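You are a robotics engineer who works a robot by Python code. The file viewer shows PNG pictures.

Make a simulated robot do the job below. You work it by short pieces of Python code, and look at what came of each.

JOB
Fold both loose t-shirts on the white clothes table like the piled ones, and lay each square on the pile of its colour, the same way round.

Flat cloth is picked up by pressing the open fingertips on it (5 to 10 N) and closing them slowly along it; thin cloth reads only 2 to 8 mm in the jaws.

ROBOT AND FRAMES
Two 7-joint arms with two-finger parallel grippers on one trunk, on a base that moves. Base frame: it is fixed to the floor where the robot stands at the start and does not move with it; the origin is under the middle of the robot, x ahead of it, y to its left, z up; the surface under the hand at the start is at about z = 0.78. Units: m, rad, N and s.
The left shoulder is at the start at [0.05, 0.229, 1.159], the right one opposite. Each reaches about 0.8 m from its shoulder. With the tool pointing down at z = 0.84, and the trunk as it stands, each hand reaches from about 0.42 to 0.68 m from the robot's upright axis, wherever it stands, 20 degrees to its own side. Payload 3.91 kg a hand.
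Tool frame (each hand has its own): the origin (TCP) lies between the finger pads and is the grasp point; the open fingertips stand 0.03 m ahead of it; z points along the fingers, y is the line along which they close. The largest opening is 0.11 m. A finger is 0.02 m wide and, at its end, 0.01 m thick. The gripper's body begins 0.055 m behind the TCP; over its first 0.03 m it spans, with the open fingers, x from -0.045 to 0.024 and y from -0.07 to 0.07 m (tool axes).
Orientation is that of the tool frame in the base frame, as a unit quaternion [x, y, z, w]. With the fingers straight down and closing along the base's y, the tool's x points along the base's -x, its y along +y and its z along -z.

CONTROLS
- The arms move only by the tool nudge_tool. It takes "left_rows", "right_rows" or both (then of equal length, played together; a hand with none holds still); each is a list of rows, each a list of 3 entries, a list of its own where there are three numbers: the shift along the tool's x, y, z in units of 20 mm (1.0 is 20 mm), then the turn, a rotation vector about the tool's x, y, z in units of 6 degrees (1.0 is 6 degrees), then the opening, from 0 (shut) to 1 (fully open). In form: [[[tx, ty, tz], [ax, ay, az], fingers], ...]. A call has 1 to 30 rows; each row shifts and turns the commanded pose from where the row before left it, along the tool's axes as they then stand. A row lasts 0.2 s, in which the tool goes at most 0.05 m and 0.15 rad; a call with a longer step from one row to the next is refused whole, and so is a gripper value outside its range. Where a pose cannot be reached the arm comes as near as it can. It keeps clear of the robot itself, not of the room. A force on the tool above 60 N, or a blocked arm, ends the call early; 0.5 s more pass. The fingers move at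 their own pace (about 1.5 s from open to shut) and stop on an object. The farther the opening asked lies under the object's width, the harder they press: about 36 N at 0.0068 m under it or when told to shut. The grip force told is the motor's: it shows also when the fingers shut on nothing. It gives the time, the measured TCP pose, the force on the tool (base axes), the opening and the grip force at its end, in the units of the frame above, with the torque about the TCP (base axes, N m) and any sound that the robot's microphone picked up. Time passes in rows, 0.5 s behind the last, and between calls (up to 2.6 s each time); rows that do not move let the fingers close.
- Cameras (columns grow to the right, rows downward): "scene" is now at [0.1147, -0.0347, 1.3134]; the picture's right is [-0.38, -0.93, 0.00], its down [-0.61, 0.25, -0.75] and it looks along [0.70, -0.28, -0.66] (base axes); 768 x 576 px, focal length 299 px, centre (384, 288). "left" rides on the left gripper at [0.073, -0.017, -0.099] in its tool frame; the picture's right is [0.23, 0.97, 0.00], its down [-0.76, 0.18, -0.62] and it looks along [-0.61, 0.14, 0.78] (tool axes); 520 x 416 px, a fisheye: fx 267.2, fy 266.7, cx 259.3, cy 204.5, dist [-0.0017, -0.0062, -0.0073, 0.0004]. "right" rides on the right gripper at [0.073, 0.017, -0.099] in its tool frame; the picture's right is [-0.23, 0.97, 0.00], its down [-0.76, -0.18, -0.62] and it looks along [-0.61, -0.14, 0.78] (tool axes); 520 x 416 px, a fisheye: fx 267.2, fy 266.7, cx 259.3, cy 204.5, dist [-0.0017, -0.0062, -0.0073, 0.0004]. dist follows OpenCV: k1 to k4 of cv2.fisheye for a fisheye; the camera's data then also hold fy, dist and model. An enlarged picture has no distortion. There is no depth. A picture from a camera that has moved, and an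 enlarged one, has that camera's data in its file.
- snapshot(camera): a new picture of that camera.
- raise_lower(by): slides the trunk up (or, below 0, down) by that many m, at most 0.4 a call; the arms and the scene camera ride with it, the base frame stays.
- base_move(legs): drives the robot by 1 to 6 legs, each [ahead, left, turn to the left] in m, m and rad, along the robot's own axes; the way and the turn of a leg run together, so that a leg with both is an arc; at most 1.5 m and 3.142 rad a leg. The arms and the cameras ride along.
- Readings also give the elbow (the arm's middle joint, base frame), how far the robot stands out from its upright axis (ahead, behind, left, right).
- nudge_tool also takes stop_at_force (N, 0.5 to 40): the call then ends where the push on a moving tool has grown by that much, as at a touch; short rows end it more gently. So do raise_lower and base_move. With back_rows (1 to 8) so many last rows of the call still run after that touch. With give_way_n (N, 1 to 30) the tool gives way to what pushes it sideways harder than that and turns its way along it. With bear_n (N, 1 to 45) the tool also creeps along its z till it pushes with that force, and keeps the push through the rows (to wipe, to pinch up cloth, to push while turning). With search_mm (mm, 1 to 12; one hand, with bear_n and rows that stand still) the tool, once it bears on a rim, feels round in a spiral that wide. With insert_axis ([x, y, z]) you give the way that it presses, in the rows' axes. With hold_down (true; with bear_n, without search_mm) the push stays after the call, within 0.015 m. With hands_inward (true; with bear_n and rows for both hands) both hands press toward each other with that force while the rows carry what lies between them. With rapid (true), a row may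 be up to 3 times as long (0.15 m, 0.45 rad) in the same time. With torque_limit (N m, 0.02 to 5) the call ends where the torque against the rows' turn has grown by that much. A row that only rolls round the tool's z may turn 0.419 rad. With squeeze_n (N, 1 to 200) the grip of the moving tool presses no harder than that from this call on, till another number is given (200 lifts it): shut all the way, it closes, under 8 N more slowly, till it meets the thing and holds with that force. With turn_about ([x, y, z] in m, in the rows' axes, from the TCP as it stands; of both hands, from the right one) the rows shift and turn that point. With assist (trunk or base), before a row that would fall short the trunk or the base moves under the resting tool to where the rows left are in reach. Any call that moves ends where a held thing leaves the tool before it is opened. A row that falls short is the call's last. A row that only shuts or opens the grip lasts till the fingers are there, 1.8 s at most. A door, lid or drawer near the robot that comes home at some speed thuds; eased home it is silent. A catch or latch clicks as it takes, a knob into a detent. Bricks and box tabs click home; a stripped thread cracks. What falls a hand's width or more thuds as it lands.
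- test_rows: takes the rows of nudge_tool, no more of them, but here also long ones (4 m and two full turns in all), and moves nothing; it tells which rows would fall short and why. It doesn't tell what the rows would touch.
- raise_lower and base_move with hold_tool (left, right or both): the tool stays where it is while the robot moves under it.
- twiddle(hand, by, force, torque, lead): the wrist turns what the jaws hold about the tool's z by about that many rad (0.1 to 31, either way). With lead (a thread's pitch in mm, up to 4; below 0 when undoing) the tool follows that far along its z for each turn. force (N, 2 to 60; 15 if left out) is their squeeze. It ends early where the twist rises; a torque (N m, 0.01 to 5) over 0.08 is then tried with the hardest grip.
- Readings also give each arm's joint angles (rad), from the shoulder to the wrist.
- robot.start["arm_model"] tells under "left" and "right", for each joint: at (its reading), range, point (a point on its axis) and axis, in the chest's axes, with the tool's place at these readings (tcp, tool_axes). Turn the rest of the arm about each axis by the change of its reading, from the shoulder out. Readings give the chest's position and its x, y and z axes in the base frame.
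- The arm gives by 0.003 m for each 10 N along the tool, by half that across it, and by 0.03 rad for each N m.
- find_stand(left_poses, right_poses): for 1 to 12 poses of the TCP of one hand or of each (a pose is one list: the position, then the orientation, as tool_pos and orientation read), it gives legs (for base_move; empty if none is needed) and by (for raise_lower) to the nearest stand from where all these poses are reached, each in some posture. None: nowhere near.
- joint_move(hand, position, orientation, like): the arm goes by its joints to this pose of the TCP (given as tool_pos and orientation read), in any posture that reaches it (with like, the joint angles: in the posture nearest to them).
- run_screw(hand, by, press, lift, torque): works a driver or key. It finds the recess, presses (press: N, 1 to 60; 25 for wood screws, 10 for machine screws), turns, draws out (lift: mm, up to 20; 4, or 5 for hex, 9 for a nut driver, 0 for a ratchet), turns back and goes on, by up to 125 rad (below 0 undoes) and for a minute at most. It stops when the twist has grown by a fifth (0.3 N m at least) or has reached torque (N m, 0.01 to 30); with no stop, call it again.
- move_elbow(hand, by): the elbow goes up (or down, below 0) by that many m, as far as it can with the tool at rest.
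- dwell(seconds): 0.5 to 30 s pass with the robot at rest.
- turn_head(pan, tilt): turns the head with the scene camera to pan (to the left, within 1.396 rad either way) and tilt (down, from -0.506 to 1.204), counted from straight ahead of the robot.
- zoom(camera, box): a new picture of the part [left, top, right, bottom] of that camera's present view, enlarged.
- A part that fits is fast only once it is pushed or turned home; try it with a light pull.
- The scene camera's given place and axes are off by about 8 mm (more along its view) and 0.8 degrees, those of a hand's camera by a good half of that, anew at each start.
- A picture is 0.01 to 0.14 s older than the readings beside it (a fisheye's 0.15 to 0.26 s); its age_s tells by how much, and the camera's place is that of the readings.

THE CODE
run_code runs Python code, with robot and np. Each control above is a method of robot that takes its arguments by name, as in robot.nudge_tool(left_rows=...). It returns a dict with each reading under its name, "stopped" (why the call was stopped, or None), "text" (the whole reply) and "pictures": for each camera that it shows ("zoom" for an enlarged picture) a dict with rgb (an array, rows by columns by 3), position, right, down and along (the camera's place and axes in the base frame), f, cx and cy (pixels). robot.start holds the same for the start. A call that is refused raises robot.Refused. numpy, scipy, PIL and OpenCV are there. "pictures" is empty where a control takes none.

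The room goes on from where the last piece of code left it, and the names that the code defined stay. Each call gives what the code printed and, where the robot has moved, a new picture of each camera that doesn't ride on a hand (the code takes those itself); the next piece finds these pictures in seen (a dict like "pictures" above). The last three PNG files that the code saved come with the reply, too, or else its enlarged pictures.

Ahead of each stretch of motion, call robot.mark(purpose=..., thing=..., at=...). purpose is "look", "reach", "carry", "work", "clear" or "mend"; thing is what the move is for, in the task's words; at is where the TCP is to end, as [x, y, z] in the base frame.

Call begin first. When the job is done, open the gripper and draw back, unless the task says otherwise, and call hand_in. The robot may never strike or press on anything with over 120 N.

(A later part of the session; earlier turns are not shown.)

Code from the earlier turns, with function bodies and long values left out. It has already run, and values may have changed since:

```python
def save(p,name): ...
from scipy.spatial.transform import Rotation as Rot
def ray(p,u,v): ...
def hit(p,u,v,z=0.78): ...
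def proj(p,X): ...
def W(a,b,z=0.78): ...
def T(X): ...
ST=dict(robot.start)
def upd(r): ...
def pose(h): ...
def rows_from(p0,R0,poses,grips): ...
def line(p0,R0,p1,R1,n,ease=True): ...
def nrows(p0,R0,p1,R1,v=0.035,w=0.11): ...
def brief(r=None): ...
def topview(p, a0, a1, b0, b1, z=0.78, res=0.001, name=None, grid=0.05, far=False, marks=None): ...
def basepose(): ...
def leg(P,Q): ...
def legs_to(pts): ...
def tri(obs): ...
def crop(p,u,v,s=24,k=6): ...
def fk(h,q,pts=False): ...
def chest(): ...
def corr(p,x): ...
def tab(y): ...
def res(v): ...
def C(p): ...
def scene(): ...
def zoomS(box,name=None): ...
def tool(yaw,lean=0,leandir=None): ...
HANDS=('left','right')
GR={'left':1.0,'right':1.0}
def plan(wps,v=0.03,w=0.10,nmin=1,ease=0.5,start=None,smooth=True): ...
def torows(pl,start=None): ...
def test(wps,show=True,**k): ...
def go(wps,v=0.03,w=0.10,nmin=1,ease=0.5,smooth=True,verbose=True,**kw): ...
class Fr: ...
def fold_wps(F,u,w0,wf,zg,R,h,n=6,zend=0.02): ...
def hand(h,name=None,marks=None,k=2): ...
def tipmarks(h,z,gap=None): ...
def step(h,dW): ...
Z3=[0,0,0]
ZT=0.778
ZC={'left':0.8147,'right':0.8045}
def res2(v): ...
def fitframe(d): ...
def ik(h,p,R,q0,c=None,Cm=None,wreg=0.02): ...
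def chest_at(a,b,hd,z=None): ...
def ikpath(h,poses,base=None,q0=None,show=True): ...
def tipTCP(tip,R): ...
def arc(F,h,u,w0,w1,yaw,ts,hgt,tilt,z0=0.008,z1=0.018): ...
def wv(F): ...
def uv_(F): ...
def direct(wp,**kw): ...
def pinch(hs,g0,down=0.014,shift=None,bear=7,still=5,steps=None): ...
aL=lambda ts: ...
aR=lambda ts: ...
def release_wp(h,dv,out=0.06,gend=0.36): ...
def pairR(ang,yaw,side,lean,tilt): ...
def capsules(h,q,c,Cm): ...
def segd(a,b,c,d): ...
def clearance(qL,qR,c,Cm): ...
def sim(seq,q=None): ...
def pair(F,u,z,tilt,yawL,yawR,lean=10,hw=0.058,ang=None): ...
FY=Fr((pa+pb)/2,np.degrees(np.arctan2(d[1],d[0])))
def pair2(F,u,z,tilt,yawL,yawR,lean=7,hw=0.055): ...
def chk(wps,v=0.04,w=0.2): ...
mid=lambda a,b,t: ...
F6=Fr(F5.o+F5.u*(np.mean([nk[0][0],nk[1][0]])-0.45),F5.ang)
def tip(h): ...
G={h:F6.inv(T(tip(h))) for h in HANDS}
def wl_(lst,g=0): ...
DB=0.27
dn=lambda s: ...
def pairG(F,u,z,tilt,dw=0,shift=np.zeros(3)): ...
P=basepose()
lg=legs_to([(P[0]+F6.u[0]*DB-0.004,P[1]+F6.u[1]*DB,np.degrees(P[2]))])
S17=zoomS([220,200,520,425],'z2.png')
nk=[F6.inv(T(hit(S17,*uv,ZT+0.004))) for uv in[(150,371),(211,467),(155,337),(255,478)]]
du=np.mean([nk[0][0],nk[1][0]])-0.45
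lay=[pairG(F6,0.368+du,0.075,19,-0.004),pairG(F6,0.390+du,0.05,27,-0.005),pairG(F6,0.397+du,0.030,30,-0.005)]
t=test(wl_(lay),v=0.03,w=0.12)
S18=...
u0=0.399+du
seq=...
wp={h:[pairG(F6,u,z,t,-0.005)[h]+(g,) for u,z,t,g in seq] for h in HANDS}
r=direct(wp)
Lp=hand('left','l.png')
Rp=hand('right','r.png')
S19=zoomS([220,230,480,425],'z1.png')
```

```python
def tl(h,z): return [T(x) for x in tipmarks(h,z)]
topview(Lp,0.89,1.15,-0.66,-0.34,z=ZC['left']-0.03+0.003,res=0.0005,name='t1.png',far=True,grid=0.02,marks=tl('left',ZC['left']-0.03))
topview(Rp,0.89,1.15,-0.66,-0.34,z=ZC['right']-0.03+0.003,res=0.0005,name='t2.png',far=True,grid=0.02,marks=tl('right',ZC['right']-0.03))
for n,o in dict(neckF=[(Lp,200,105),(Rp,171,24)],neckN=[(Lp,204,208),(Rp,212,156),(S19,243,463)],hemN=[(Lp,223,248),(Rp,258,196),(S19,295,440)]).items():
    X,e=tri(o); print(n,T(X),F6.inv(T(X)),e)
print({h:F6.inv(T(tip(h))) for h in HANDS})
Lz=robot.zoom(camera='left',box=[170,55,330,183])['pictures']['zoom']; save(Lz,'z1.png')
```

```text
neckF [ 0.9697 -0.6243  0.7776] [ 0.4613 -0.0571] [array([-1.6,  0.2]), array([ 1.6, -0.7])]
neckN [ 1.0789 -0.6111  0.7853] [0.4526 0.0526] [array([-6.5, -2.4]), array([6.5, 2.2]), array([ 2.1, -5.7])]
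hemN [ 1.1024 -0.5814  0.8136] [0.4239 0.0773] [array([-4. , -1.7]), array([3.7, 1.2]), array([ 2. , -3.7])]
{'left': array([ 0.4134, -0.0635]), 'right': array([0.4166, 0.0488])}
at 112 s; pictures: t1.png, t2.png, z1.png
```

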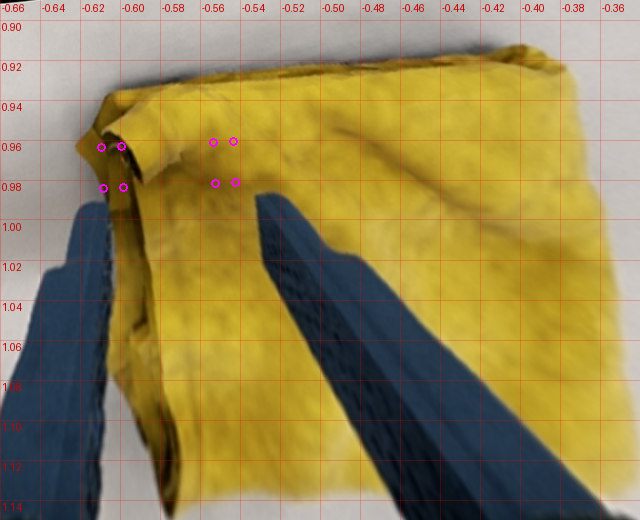

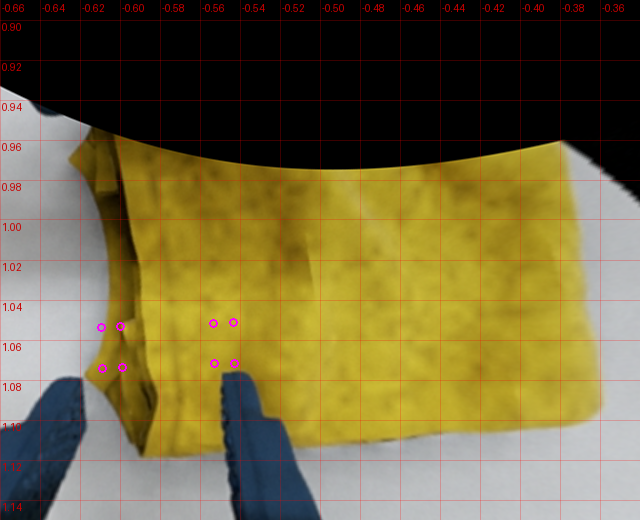

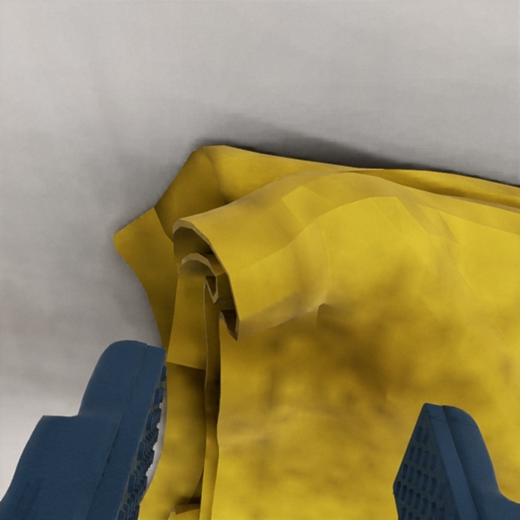

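```python
robot.mark(purpose='reach',thing='folded yellow t-shirt: open end',at=W(1.02,-0.583,0.81).tolist())
Rg={'left':pairR(F6.ang,F6.ang+90,-1,11,0),'right':pairR(F6.ang,F6.ang+90,1,11,0)}
tg={'left':(0.963,-0.585),'right':(1.077,-0.581)}
def pinch_at(tg,Rg,g0,zpre=0.012,bear=7,still=3,steps=None,n=3):
    rows={}; seq=steps or [g for g in np.arange(g0-0.07,0.12,-0.07)]+[0.0,0.0]
    for h in tg:
        p1=tipTCP(W(tg[h][0],tg[h][1],ZC[h]-0.03+zpre),Rg[h])
        rows[h+'_rows']=rows_from(*pose(h),line(*pose(h),p1,Rg[h],n),[g0]*n)+[[Z3,Z3,g0]]*still+[[Z3,Z3,float(g)] for g in seq]
    r=upd(robot.nudge_tool(**rows,bear_n=bear))
    for h in tg: GR[h]=0
    brief(r); return r
r=go({h:[(tipTCP(W(*tg[h],ZC[h]-0.03+0.034),Rg[h]),Rg[h],0.38)] for h in HANDS},v=0.012,verbose=False)
r=pinch_at(tg,Rg,0.38,zpre=0.016,bear=8,still=4,n=2)
print(ST['left_ft_torque'],ST['right_ft_torque'])
Lp=hand('left','l.png'); Rp=hand('right','r.png'); S20=zoomS([220,230,480,425],'z1.png')
```

```text
left T [ 0.9619 -0.5836  0.8195] F [0.1, -0.3, 8.8] gap 0.0054 grip 25.8 q [1.023, 0.705, -1.23, 1.464, -1.782, 1.522, 1.389] elb [ 1.0049 -0.8746  1.035 ]
right T [ 1.0804 -0.5803  0.8113] F [0.3, 1.7, 8.3] gap 0.0083 grip 5.1 q [1.068, -0.079, -1.552, 1.424, -2.218, 1.424, 0.813] elb [ 1.3293 -0.3666  1.011 ]
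t 125.5 base [ 1.4686 -0.7103] hd 142.2 chest z 1.1593 out [0.56, 0.3, 0.49, 0.3] head [0.0, 0.799]
[0.1, -0.02, 0.02] [0.08, -0.07, 0.02]
at 126 s; pictures: scene, l.png, r.png, z1.png
```

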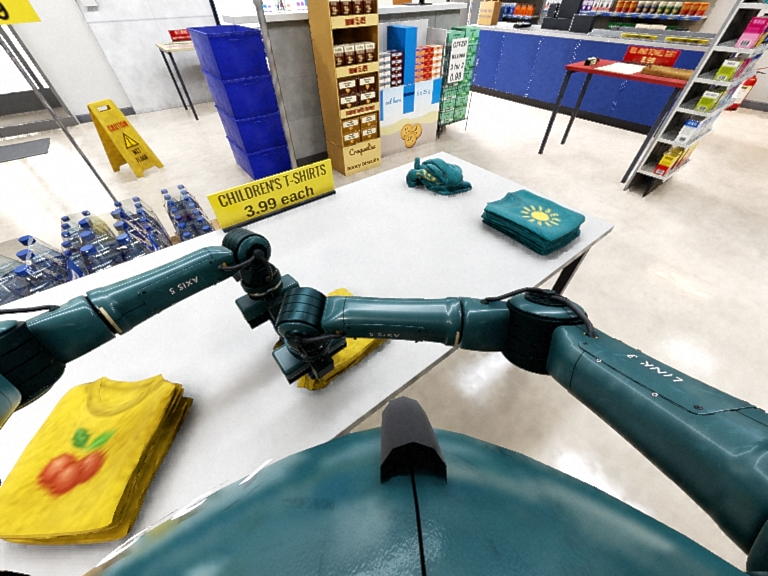

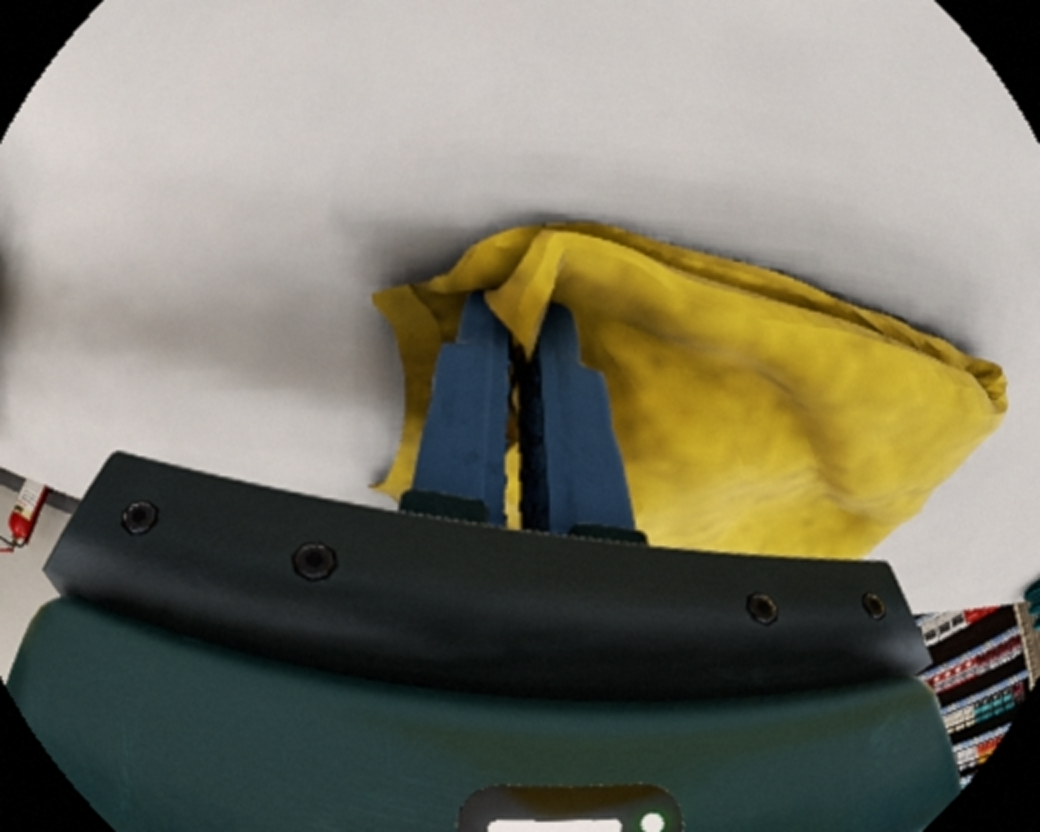

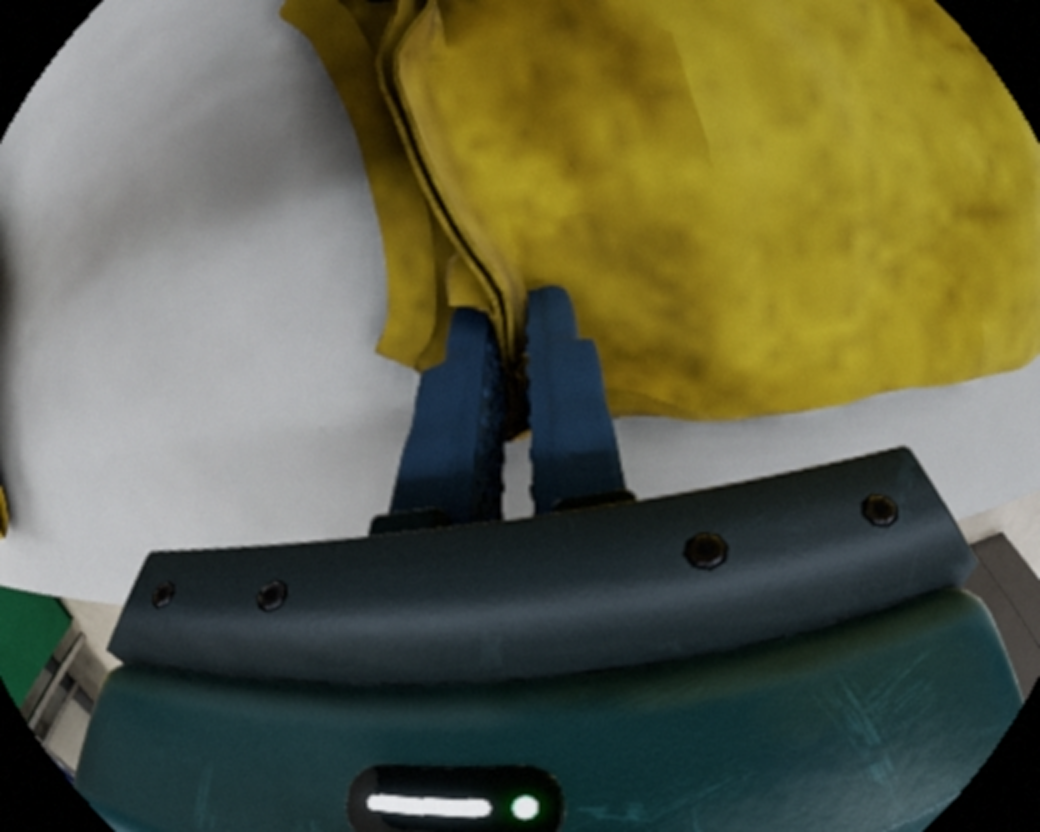

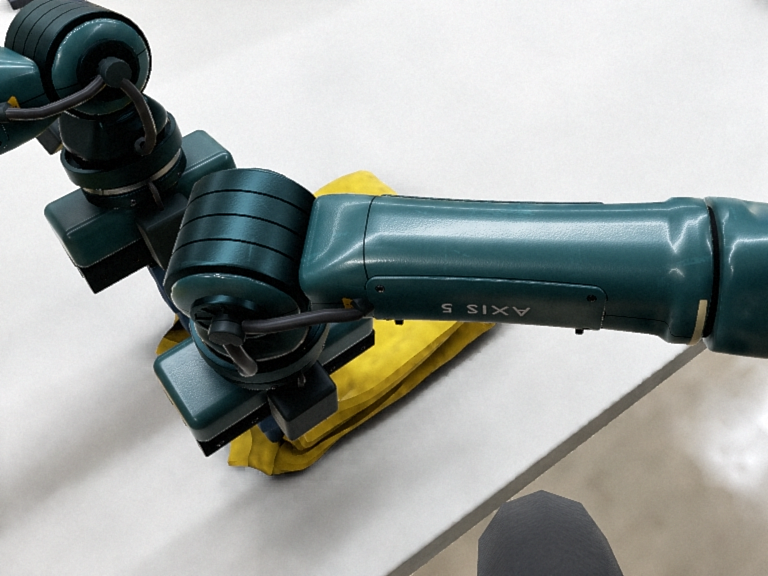

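```python
robot.mark(purpose='mend',thing='folded yellow t-shirt: pinch missed the lower layers',at=W(1.02,-0.585,0.84).tolist())
G={h:F6.inv(T(tip(h))) for h in HANDS}; print(G)
def pz(F,h,u,w,z,tilt,lean):
    R=pairR(F.ang,F.ang+90,-1 if h=='left' else 1,lean,tilt); return (tipTCP(F(u,w,ZC[h]-0.03+z),R),R)
wp={}
for h,sg in(('left',-1),('right',1)):
    u,w=G[h]; w1=-0.005+sg*0.067
    seq=[(u-0.003,w,0.020,0,11,0),(u-0.012,w,0.028,3,11,0),(u-0.013,w,0.030,6,11,0.18),(u-0.010,w,0.032,9,11,0.33),(u-0.004,w,0.037,12,11,0.45),(u+0.002,w,0.044,12,10,0.46),(u+0.003,(w+w1)/2,0.048,12,9,0.46),(u+0.003,w1,0.048,12,8,0.46)]
    wp[h]=[pz(F6,h,*s[:5])+(s[5],) for s in seq]
r=direct(wp)
def vmarks(h,z):
    p,R=pose(h); g=ST[h+'_finger_gap']/2; out=[]
    for y in(-g-0.01,-g,g,g+0.01):
        for x in(-0.01,0.01):
            X=p+R.apply([x,y,0.03]); X[2]=z; out.append(X)
    return out
Lp=hand('left','l.png',vmarks('left',ZC['left']-0.03)); Rp=hand('right','r.png',vmarks('right',ZC['right']-0.03)); S21=zoomS([220,230,480,425],'z1.png')
```

```text
{'left': array([ 0.42  , -0.0575]), 'right': array([0.4217, 0.0496])}
left T [ 0.9487 -0.5936  0.8571] F [0.2, -0.2, -0.5] gap 0.0506 grip 0.0 q [0.993, 0.859, -1.136, 1.634, -1.754, 1.398, 1.361] elb [ 1.0057 -0.9223  1.048 ]
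right T [ 1.0925 -0.5885  0.8484] F [-0.3, 0.2, -0.1] gap 0.0506 grip 0.1 q [1.162, -0.183, -1.592, 1.449, -2.217, 1.656, 0.906] elb [ 1.304  -0.3878  1.039 ]
t 127.5 base [ 1.4686 -0.7103] hd 142.2 chest z 1.159 out [0.55, 0.3, 0.52, 0.3] head [0.0, 0.799]
at 128 s; pictures: scene, l.png, r.png, z1.png
```

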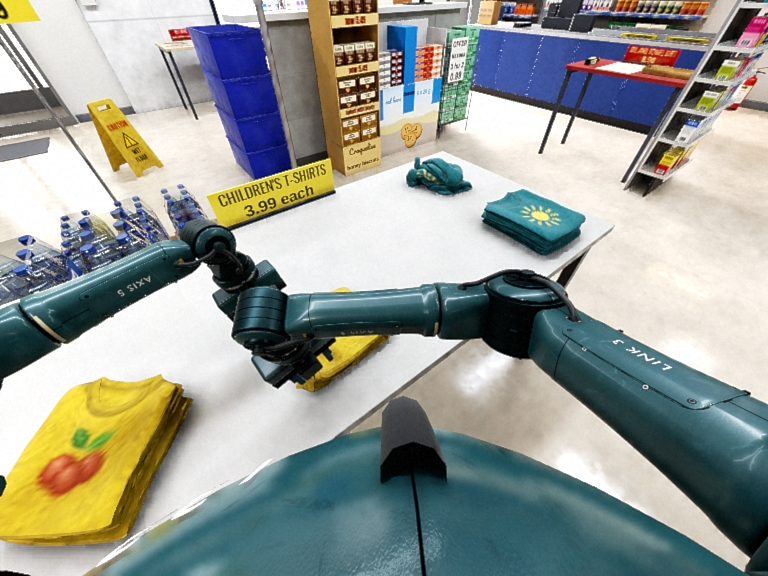

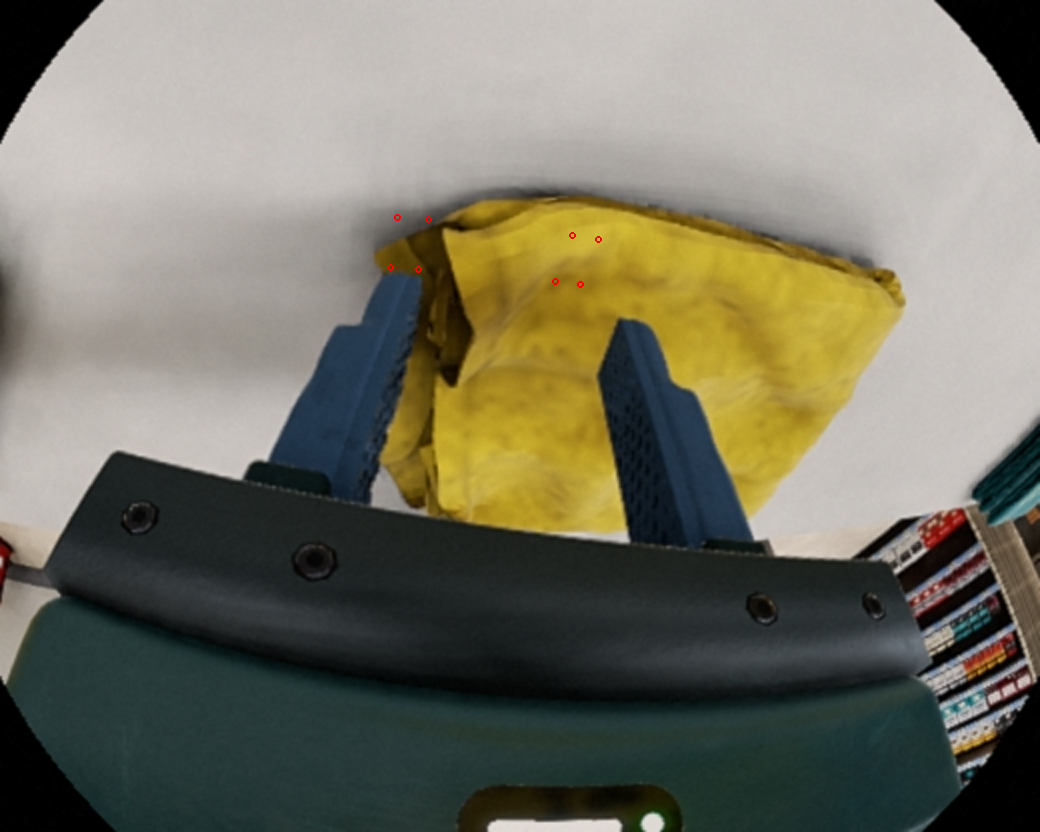

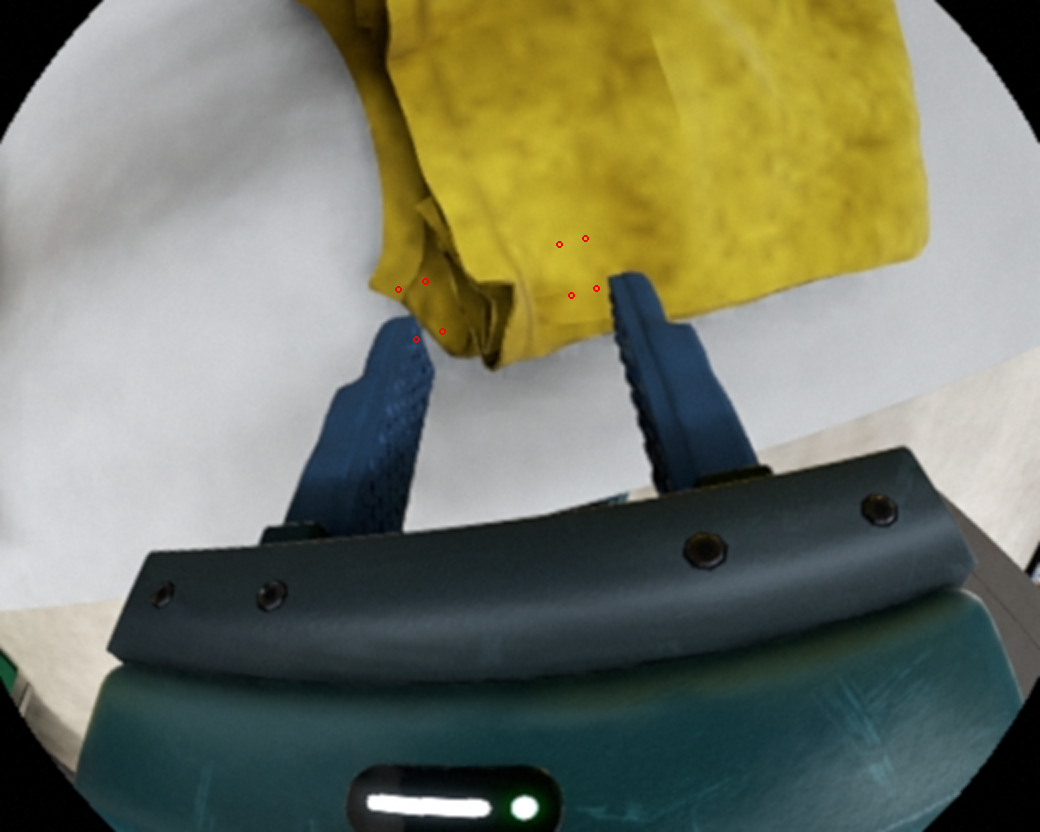

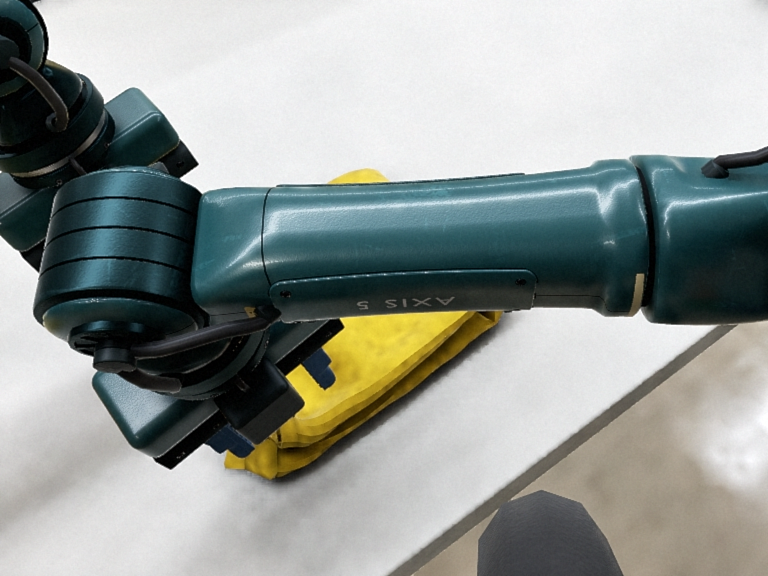

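```python
robot.mark(purpose='reach',thing='folded yellow t-shirt: all layers of the open end',at=W(1.02,-0.575,0.81).tolist())
ZB={'left':ZC['left']-0.031,'right':ZC['right']-0.032}  # bare table, in each arm's own reckoning
def plough_pose(F,h,u_in,w,gap,tilt,lean,side,yaw,dz=0.0):
    """outer finger (on the +u side) rests on the table; the inner pad's tip stays at u_in"""
    R=pairR(F.ang,yaw,side,lean,tilt); y=R.apply([0,1,0]); y=y if y@uv_(F)>0 else -y; x=R.apply([1,0,0])
    tipc=F(u_in,w,0)+y*gap/2
    low=min((tipc+y*(gap/2+0.01)+x*s)[2] for s in(-0.01,0.01))
    tipc[2]+=ZB[h]+dz-low
    return tipTCP(tipc,R),R
UIN={'left':0.397,'right':0.396}; WW={'left':-0.071,'right':0.062}; SD={'left':-1,'right':1}
pp=lambda h,gap,tilt,dz=0:plough_pose(F6,h,UIN[h],WW[h],gap,tilt,8,SD[h],F6.ang+90,dz)
r=go({h:[pp(h,0.055,12,0.006)+(0.5,)] for h in HANDS},v=0.012,verbose=False)
r=upd(robot.nudge_tool(**{h+'_rows':[[Z3,Z3,0.5]]*4 for h in HANDS},bear_n=6)); brief(r); print(ST['left_ft_torque'],ST['right_ft_torque'])
print({h:T(pose(h)[0]-pp(h,0.055,12)[0]) for h in HANDS})
Lp=hand('left','l.png'); Rp=hand('right','r.png')
```

```text
left T [ 0.9518 -0.5921  0.8196] F [0.2, -0.3, 4.1] gap 0.0534 grip 0.1 q [0.935, 0.834, -1.162, 1.593, -1.806, 1.319, 1.347] elb [ 1.012 -0.919  1.034]
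right T [ 1.0902 -0.5864  0.811 ] F [0.4, 0.3, 5.7] gap 0.0525 grip 0.0 q [1.112, -0.188, -1.641, 1.368, -2.246, 1.576, 0.883] elb [ 1.3094 -0.3944  1.024 ]
t 130.2 base [ 1.4686 -0.7103] hd 142.2 chest z 1.159 out [0.54, 0.3, 0.52, 0.3] head [0.0, 0.799]
[-0.16, 0.13, 0.0] [-0.13, -0.02, 0.01]
{'left': array([ 0.0015,  0.0019, -0.0023]), 'right': array([-0.0013,  0.0007,  0.0003])}
at 132 s; pictures: scene, l.png, r.png
```

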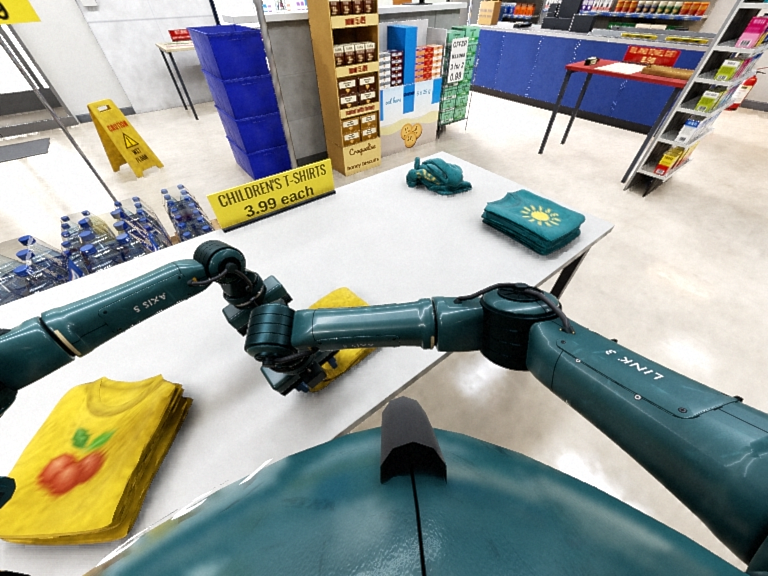

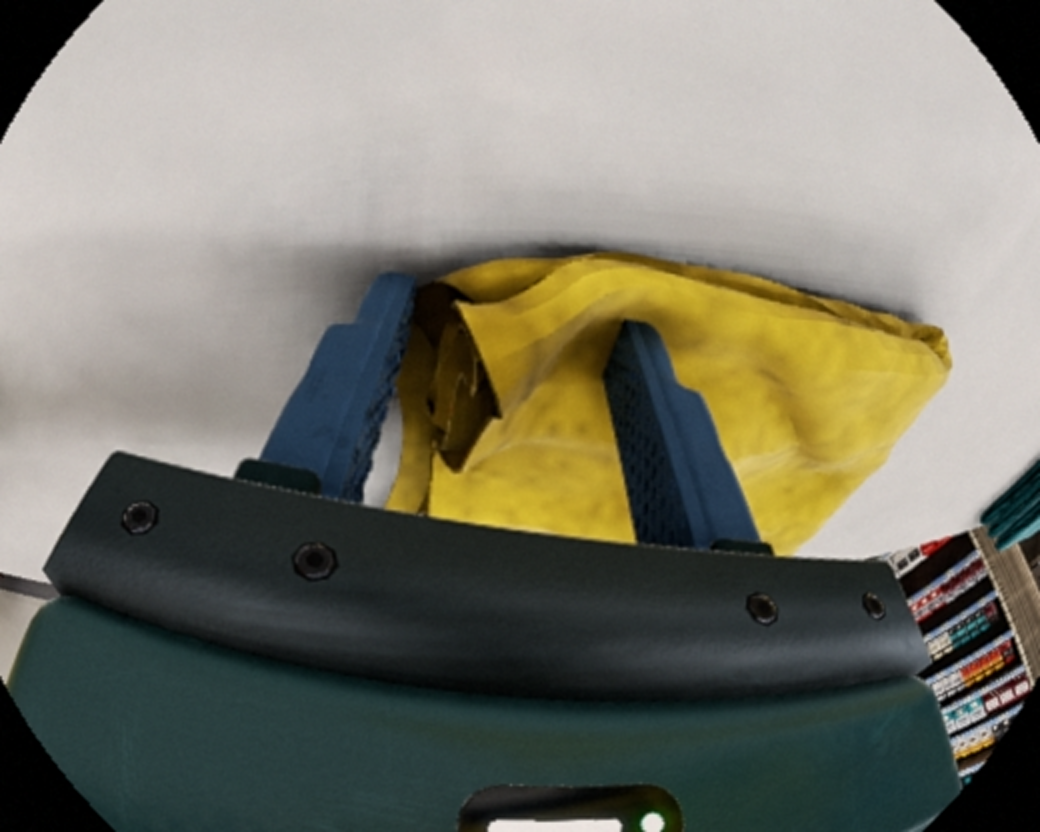

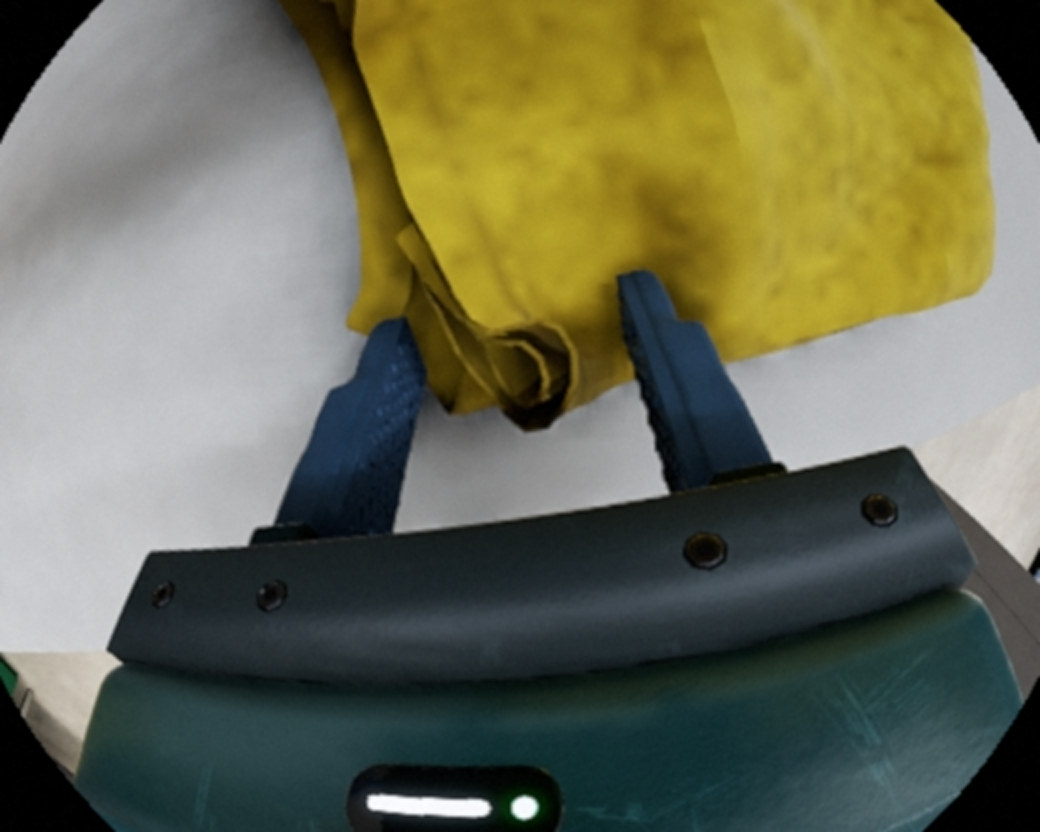

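```python
gaps=np.linspace(0.055,0.013,9)[1:]; tilts=np.linspace(12,18,9)[1:]
rows={}
for h in HANDS:
    ps=[pp(h,g,t) for g,t in zip(gaps,tilts)]
    rows[h+'_rows']=rows_from(*pp(h,0.055,12),ps,[g/0.11 for g in gaps])+[[Z3,Z3,0.0]]*2
r=upd(robot.nudge_tool(**rows,bear_n=6)); GR.update(left=0,right=0); brief(r); print(ST['left_ft_torque'],ST['right_ft_torque'])
print({h:T(pose(h)[0]-pp(h,0.013,18)[0]) for h in HANDS})
Lp=hand('left','l.png'); Rp=hand('right','r.png'); S22=zoomS([220,230,480,425],'z1.png')
```

```text
left T [ 0.9515 -0.5735  0.8172] F [0.8, -2.1, 6.2] gap 0.0086 grip 22.6 q [0.902, 0.824, -1.136, 1.585, -1.805, 1.218, 1.318] elb [ 1.015  -0.9189  1.0271]
right T [ 1.089 -0.569  0.811] F [-0.5, 1.3, 8.0] gap 0.0086 grip 33.0 q [1.138, -0.199, -1.691, 1.36, -2.286, 1.62, 0.895] elb [ 1.3056 -0.3948  1.031 ]
t 136.8 base [ 1.4686 -0.7103] hd 142.2 chest z 1.1591 out [0.55, 0.3, 0.52, 0.3] head [0.0, 0.799]
[0.04, -0.02, 0.01] [0.09, 0.0, -0.01]
{'left': array([ 0.0019,  0.0027, -0.0012]), 'right': array([-0.0017,  0.0004,  0.0038])}
at 137 s; pictures: scene, l.png, r.png, z1.png
```

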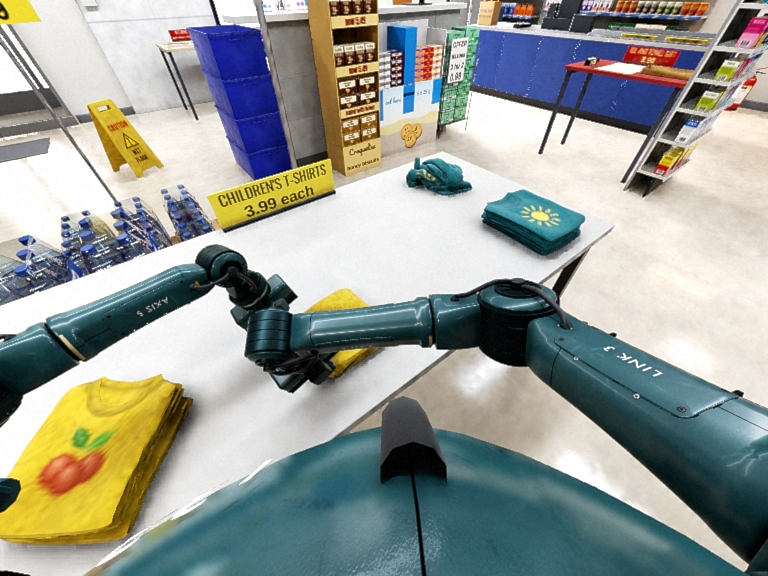

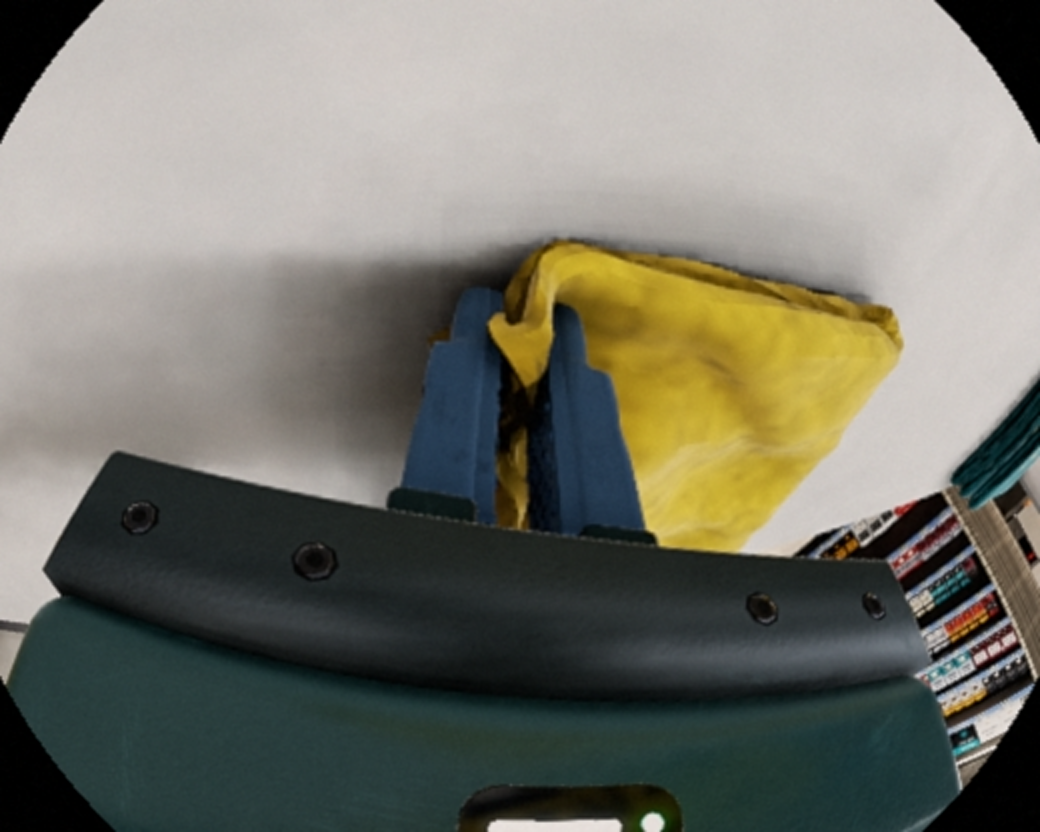

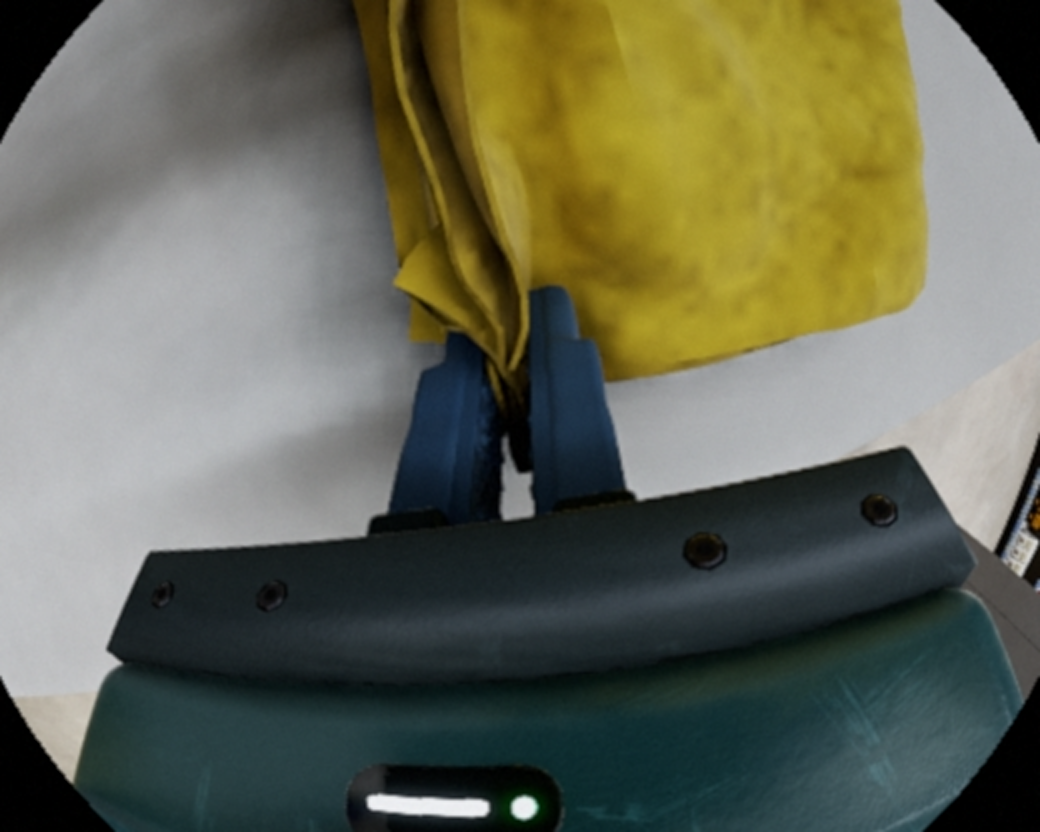

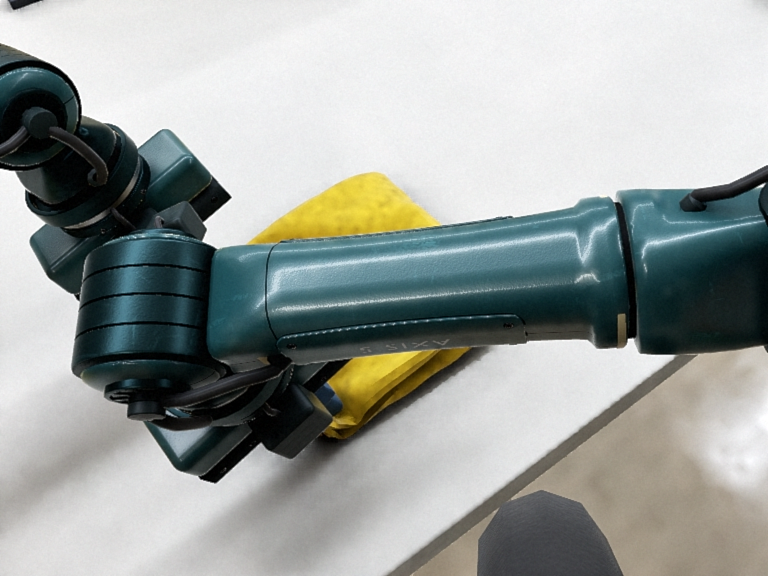

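```python
G={h:F6.inv(T(tip(h))) for h in HANDS}; print(G)
robot.mark(purpose='carry',thing='folded yellow t-shirt to the yellow pile',at=FY(0.17,0,0.89).tolist())
wp={h:[pz(F6,h,G[h][0]-0.002,G[h][1],0.035,16,8)+(0,),pz(F6,h,G[h][0]-0.02,G[h][1],0.09,12,8)+(0,)] for h in HANDS}
r=go(wp,v=0.016)
Lp=hand('left','l.png'); Rp=hand('right','r.png'); S22=zoomS([220,230,480,425],'z1.png')
```

```text
{'left': array([ 0.4006, -0.0691]), 'right': array([0.4017, 0.0602])}
left T [ 0.9499 -0.5517  0.9008] F [0.8, -0.1, -0.2] gap 0.0083 grip 21.5 q [1.098, 0.747, -1.119, 1.58, -1.747, 1.497, 1.426] elb [ 0.996  -0.8823  1.058 ]
right T [ 1.0883 -0.5451  0.8908] F [-0.5, 0.2, -0.1] gap 0.008 grip 30.6 q [1.25, -0.084, -1.515, 1.517, -2.129, 1.705, 0.852] elb [ 1.3106 -0.3544  1.063 ]
t 138.8 base [ 1.4686 -0.7103] hd 142.2 chest z 1.159 out [0.57, 0.3, 0.5, 0.3] head [0.0, 0.799]
err {'left': ([-0.0005, -0.0011, -0.003], np.float64(0.2)), 'right': ([0.0002, 0.0008, -0.0028], np.float64(0.7))}
at 141 s; pictures: scene, l.png, r.png, z1.png
```

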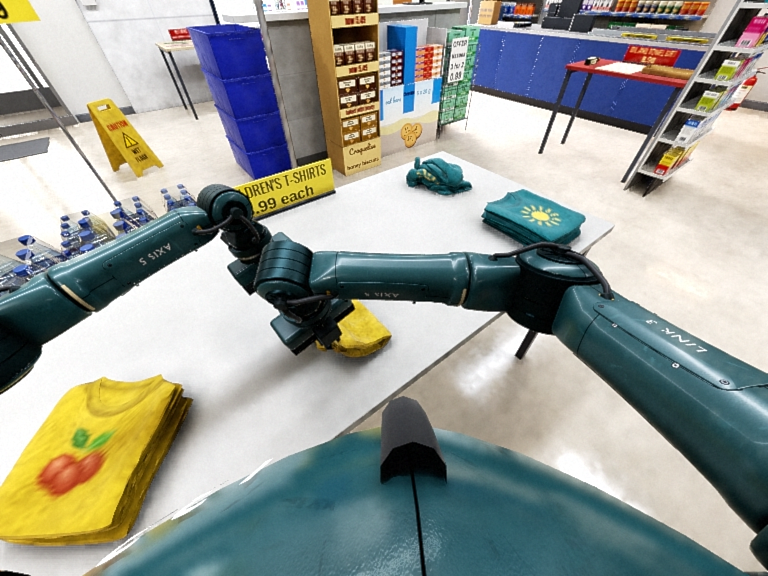

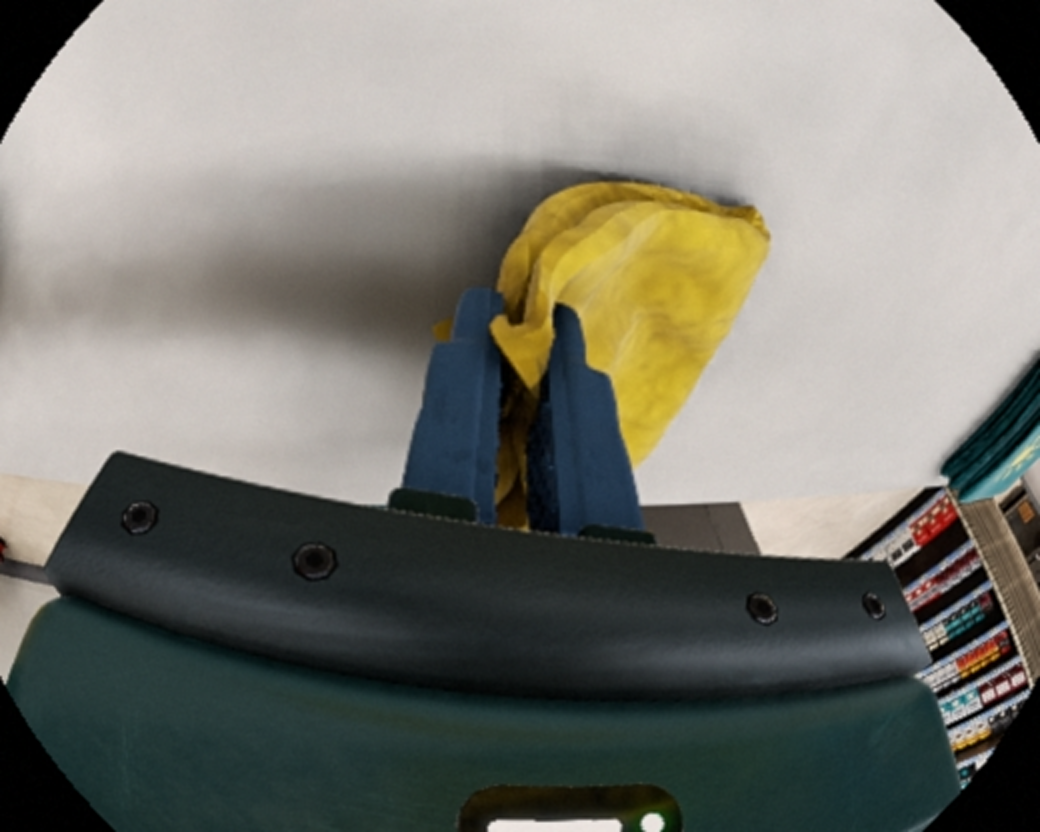

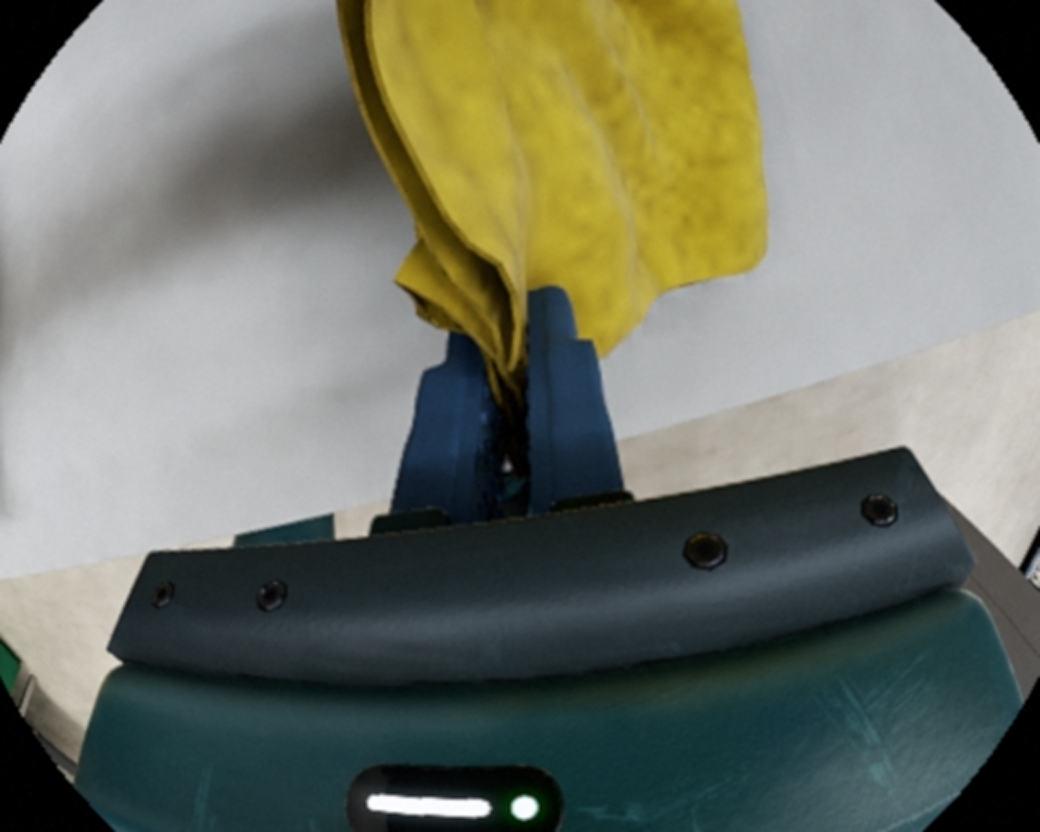

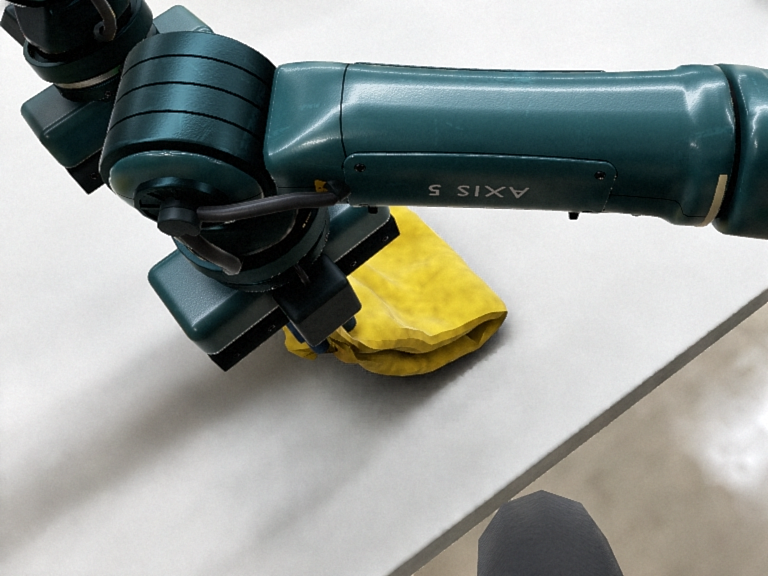

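```python
def virt(x,B):
    """pose x as seen from base pose B, re-expressed at the present base pose"""
    P=basepose(); Rz=Rot.from_euler('z',P[2]-np.radians(B[2])); o=W(B[0],B[1],0); o2=W(P[0],P[1],0)
    return (o2+Rz.apply(x[0]-o),Rz*x[1])+tuple(x[2:])
HW=(G['right'][1]-G['left'][1])/2; HP=0.058
def layp(F,u,z,tilt,dw=0,lean=8):
    out={}
    for h,sg in(('left',1),('right',-1)):
        R=pairR(F.ang,F.ang-90,sg,lean,tilt); out[h]=(tipTCP(F(u,sg*HW+dw,ZC[h]-0.03+z),R),R)
    return out
lift=[{h:pz(F6,h,G[h][0]-0.05,G[h][1],0.17,9,8) for h in HANDS},{h:pz(F6,h,G[h][0]-0.06,G[h][1],0.265,8,8) for h in HANDS}]
LAY=[(0.005,0.20,-8),(0.02,0.162,-4),(0.06,0.132,4),(0.10,0.10,12),(0.135,0.062,20),(0.16,0.034,26)]
for B3 in[(1.43,-0.82,170),(1.42,-0.85,168),(1.41,-0.82,178),(1.42,-0.88,160)]:
    l2=[{h:virt(x[h],B3) for h in HANDS} for x in [layp(FY,u,HP+z,t) for u,z,t in LAY]+[layp(FY,0.20,HP+0.06,20)]]
    print(B3); test(wl_(lift+l2),v=0.04,w=0.15)
```

```text
(1.43, -0.82, 170)
18 rows: every row is in reach
(1.42, -0.85, 168)
18 rows: every row is in reach
(1.41, -0.82, 178)
17 rows: every row is in reach
(1.42, -0.88, 160)
19 rows: every row is in reach
at 145 s; pictures: scene
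```

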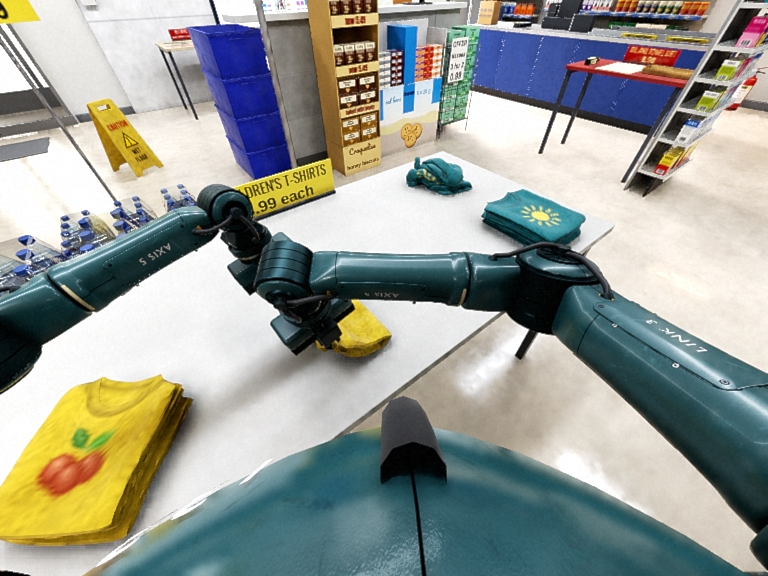

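```python
YP=zoomS([0,360,240,540+20],'z2.png')
r=go(wl_(lift),v=0.022,w=0.06)
lg=legs_to([(1.43,-0.83,168)]); print(lg)
r=upd(robot.base_move(legs=lg)); brief(r)
S23=zoomS([130,200,490,470],'z1.png')
topview(YP,0.80,1.16,-1.08,-0.72,z=0.835,res=0.0005,name='t1.png',far=True,grid=0.02,marks=[T(FY(u,w,0)) for u in(0,0.1,0.19) for w in(-0.09,0,0.09)])
```

```text
left T [ 0.948  -0.508   1.0794] F [1.5, -0.6, -0.8] gap 0.0083 grip 21.4 q [1.545, 0.567, -1.183, 1.36, -1.515, 1.798, 1.504] elb [ 0.982  -0.8127  1.1619]
right T [ 1.0865 -0.5044  1.0685] F [-1.4, 0.5, -0.5] gap 0.008 grip 30.5 q [1.698, 0.03, -1.414, 1.539, -1.651, 1.742, 0.785] elb [ 1.3192 -0.3172  1.203 ]
t 150.5 base [ 1.4686 -0.7103] hd 142.2 chest z 1.1609 out [0.6, 0.3, 0.45, 0.3] head [0.0, 0.799]
err {'left': ([-0.0006, 0.0006, 0.0003], np.float64(0.3)), 'right': ([0.0002, -0.0005, -0.0004], np.float64(0.3))}
[[-0.015543914033668485, 0.1258570978572896, 0.45110597594363044]]
left T [ 0.8751 -0.8823  1.0791] F [0.8, -0.3, -0.4] gap 0.0083 grip 21.7 q [1.543, 0.569, -1.182, 1.361, -1.515, 1.796, 1.501] elb [ 1.0414 -1.1385  1.1609]
right T [ 0.9973 -0.8175  1.0679] F [-1.1, -0.4, -0.5] gap 0.008 grip 30.5 q [1.698, 0.028, -1.415, 1.536, -1.651, 1.742, 0.787] elb [ 1.1234 -0.5447  1.2029]
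t 152.3 base [ 1.431  -0.8299] hd 168.6 chest z 1.1609 out [0.6, 0.3, 0.46, 0.3] head [0.002, 0.799]
at 153 s; pictures: scene, z2.png, z1.png, t1.png
```

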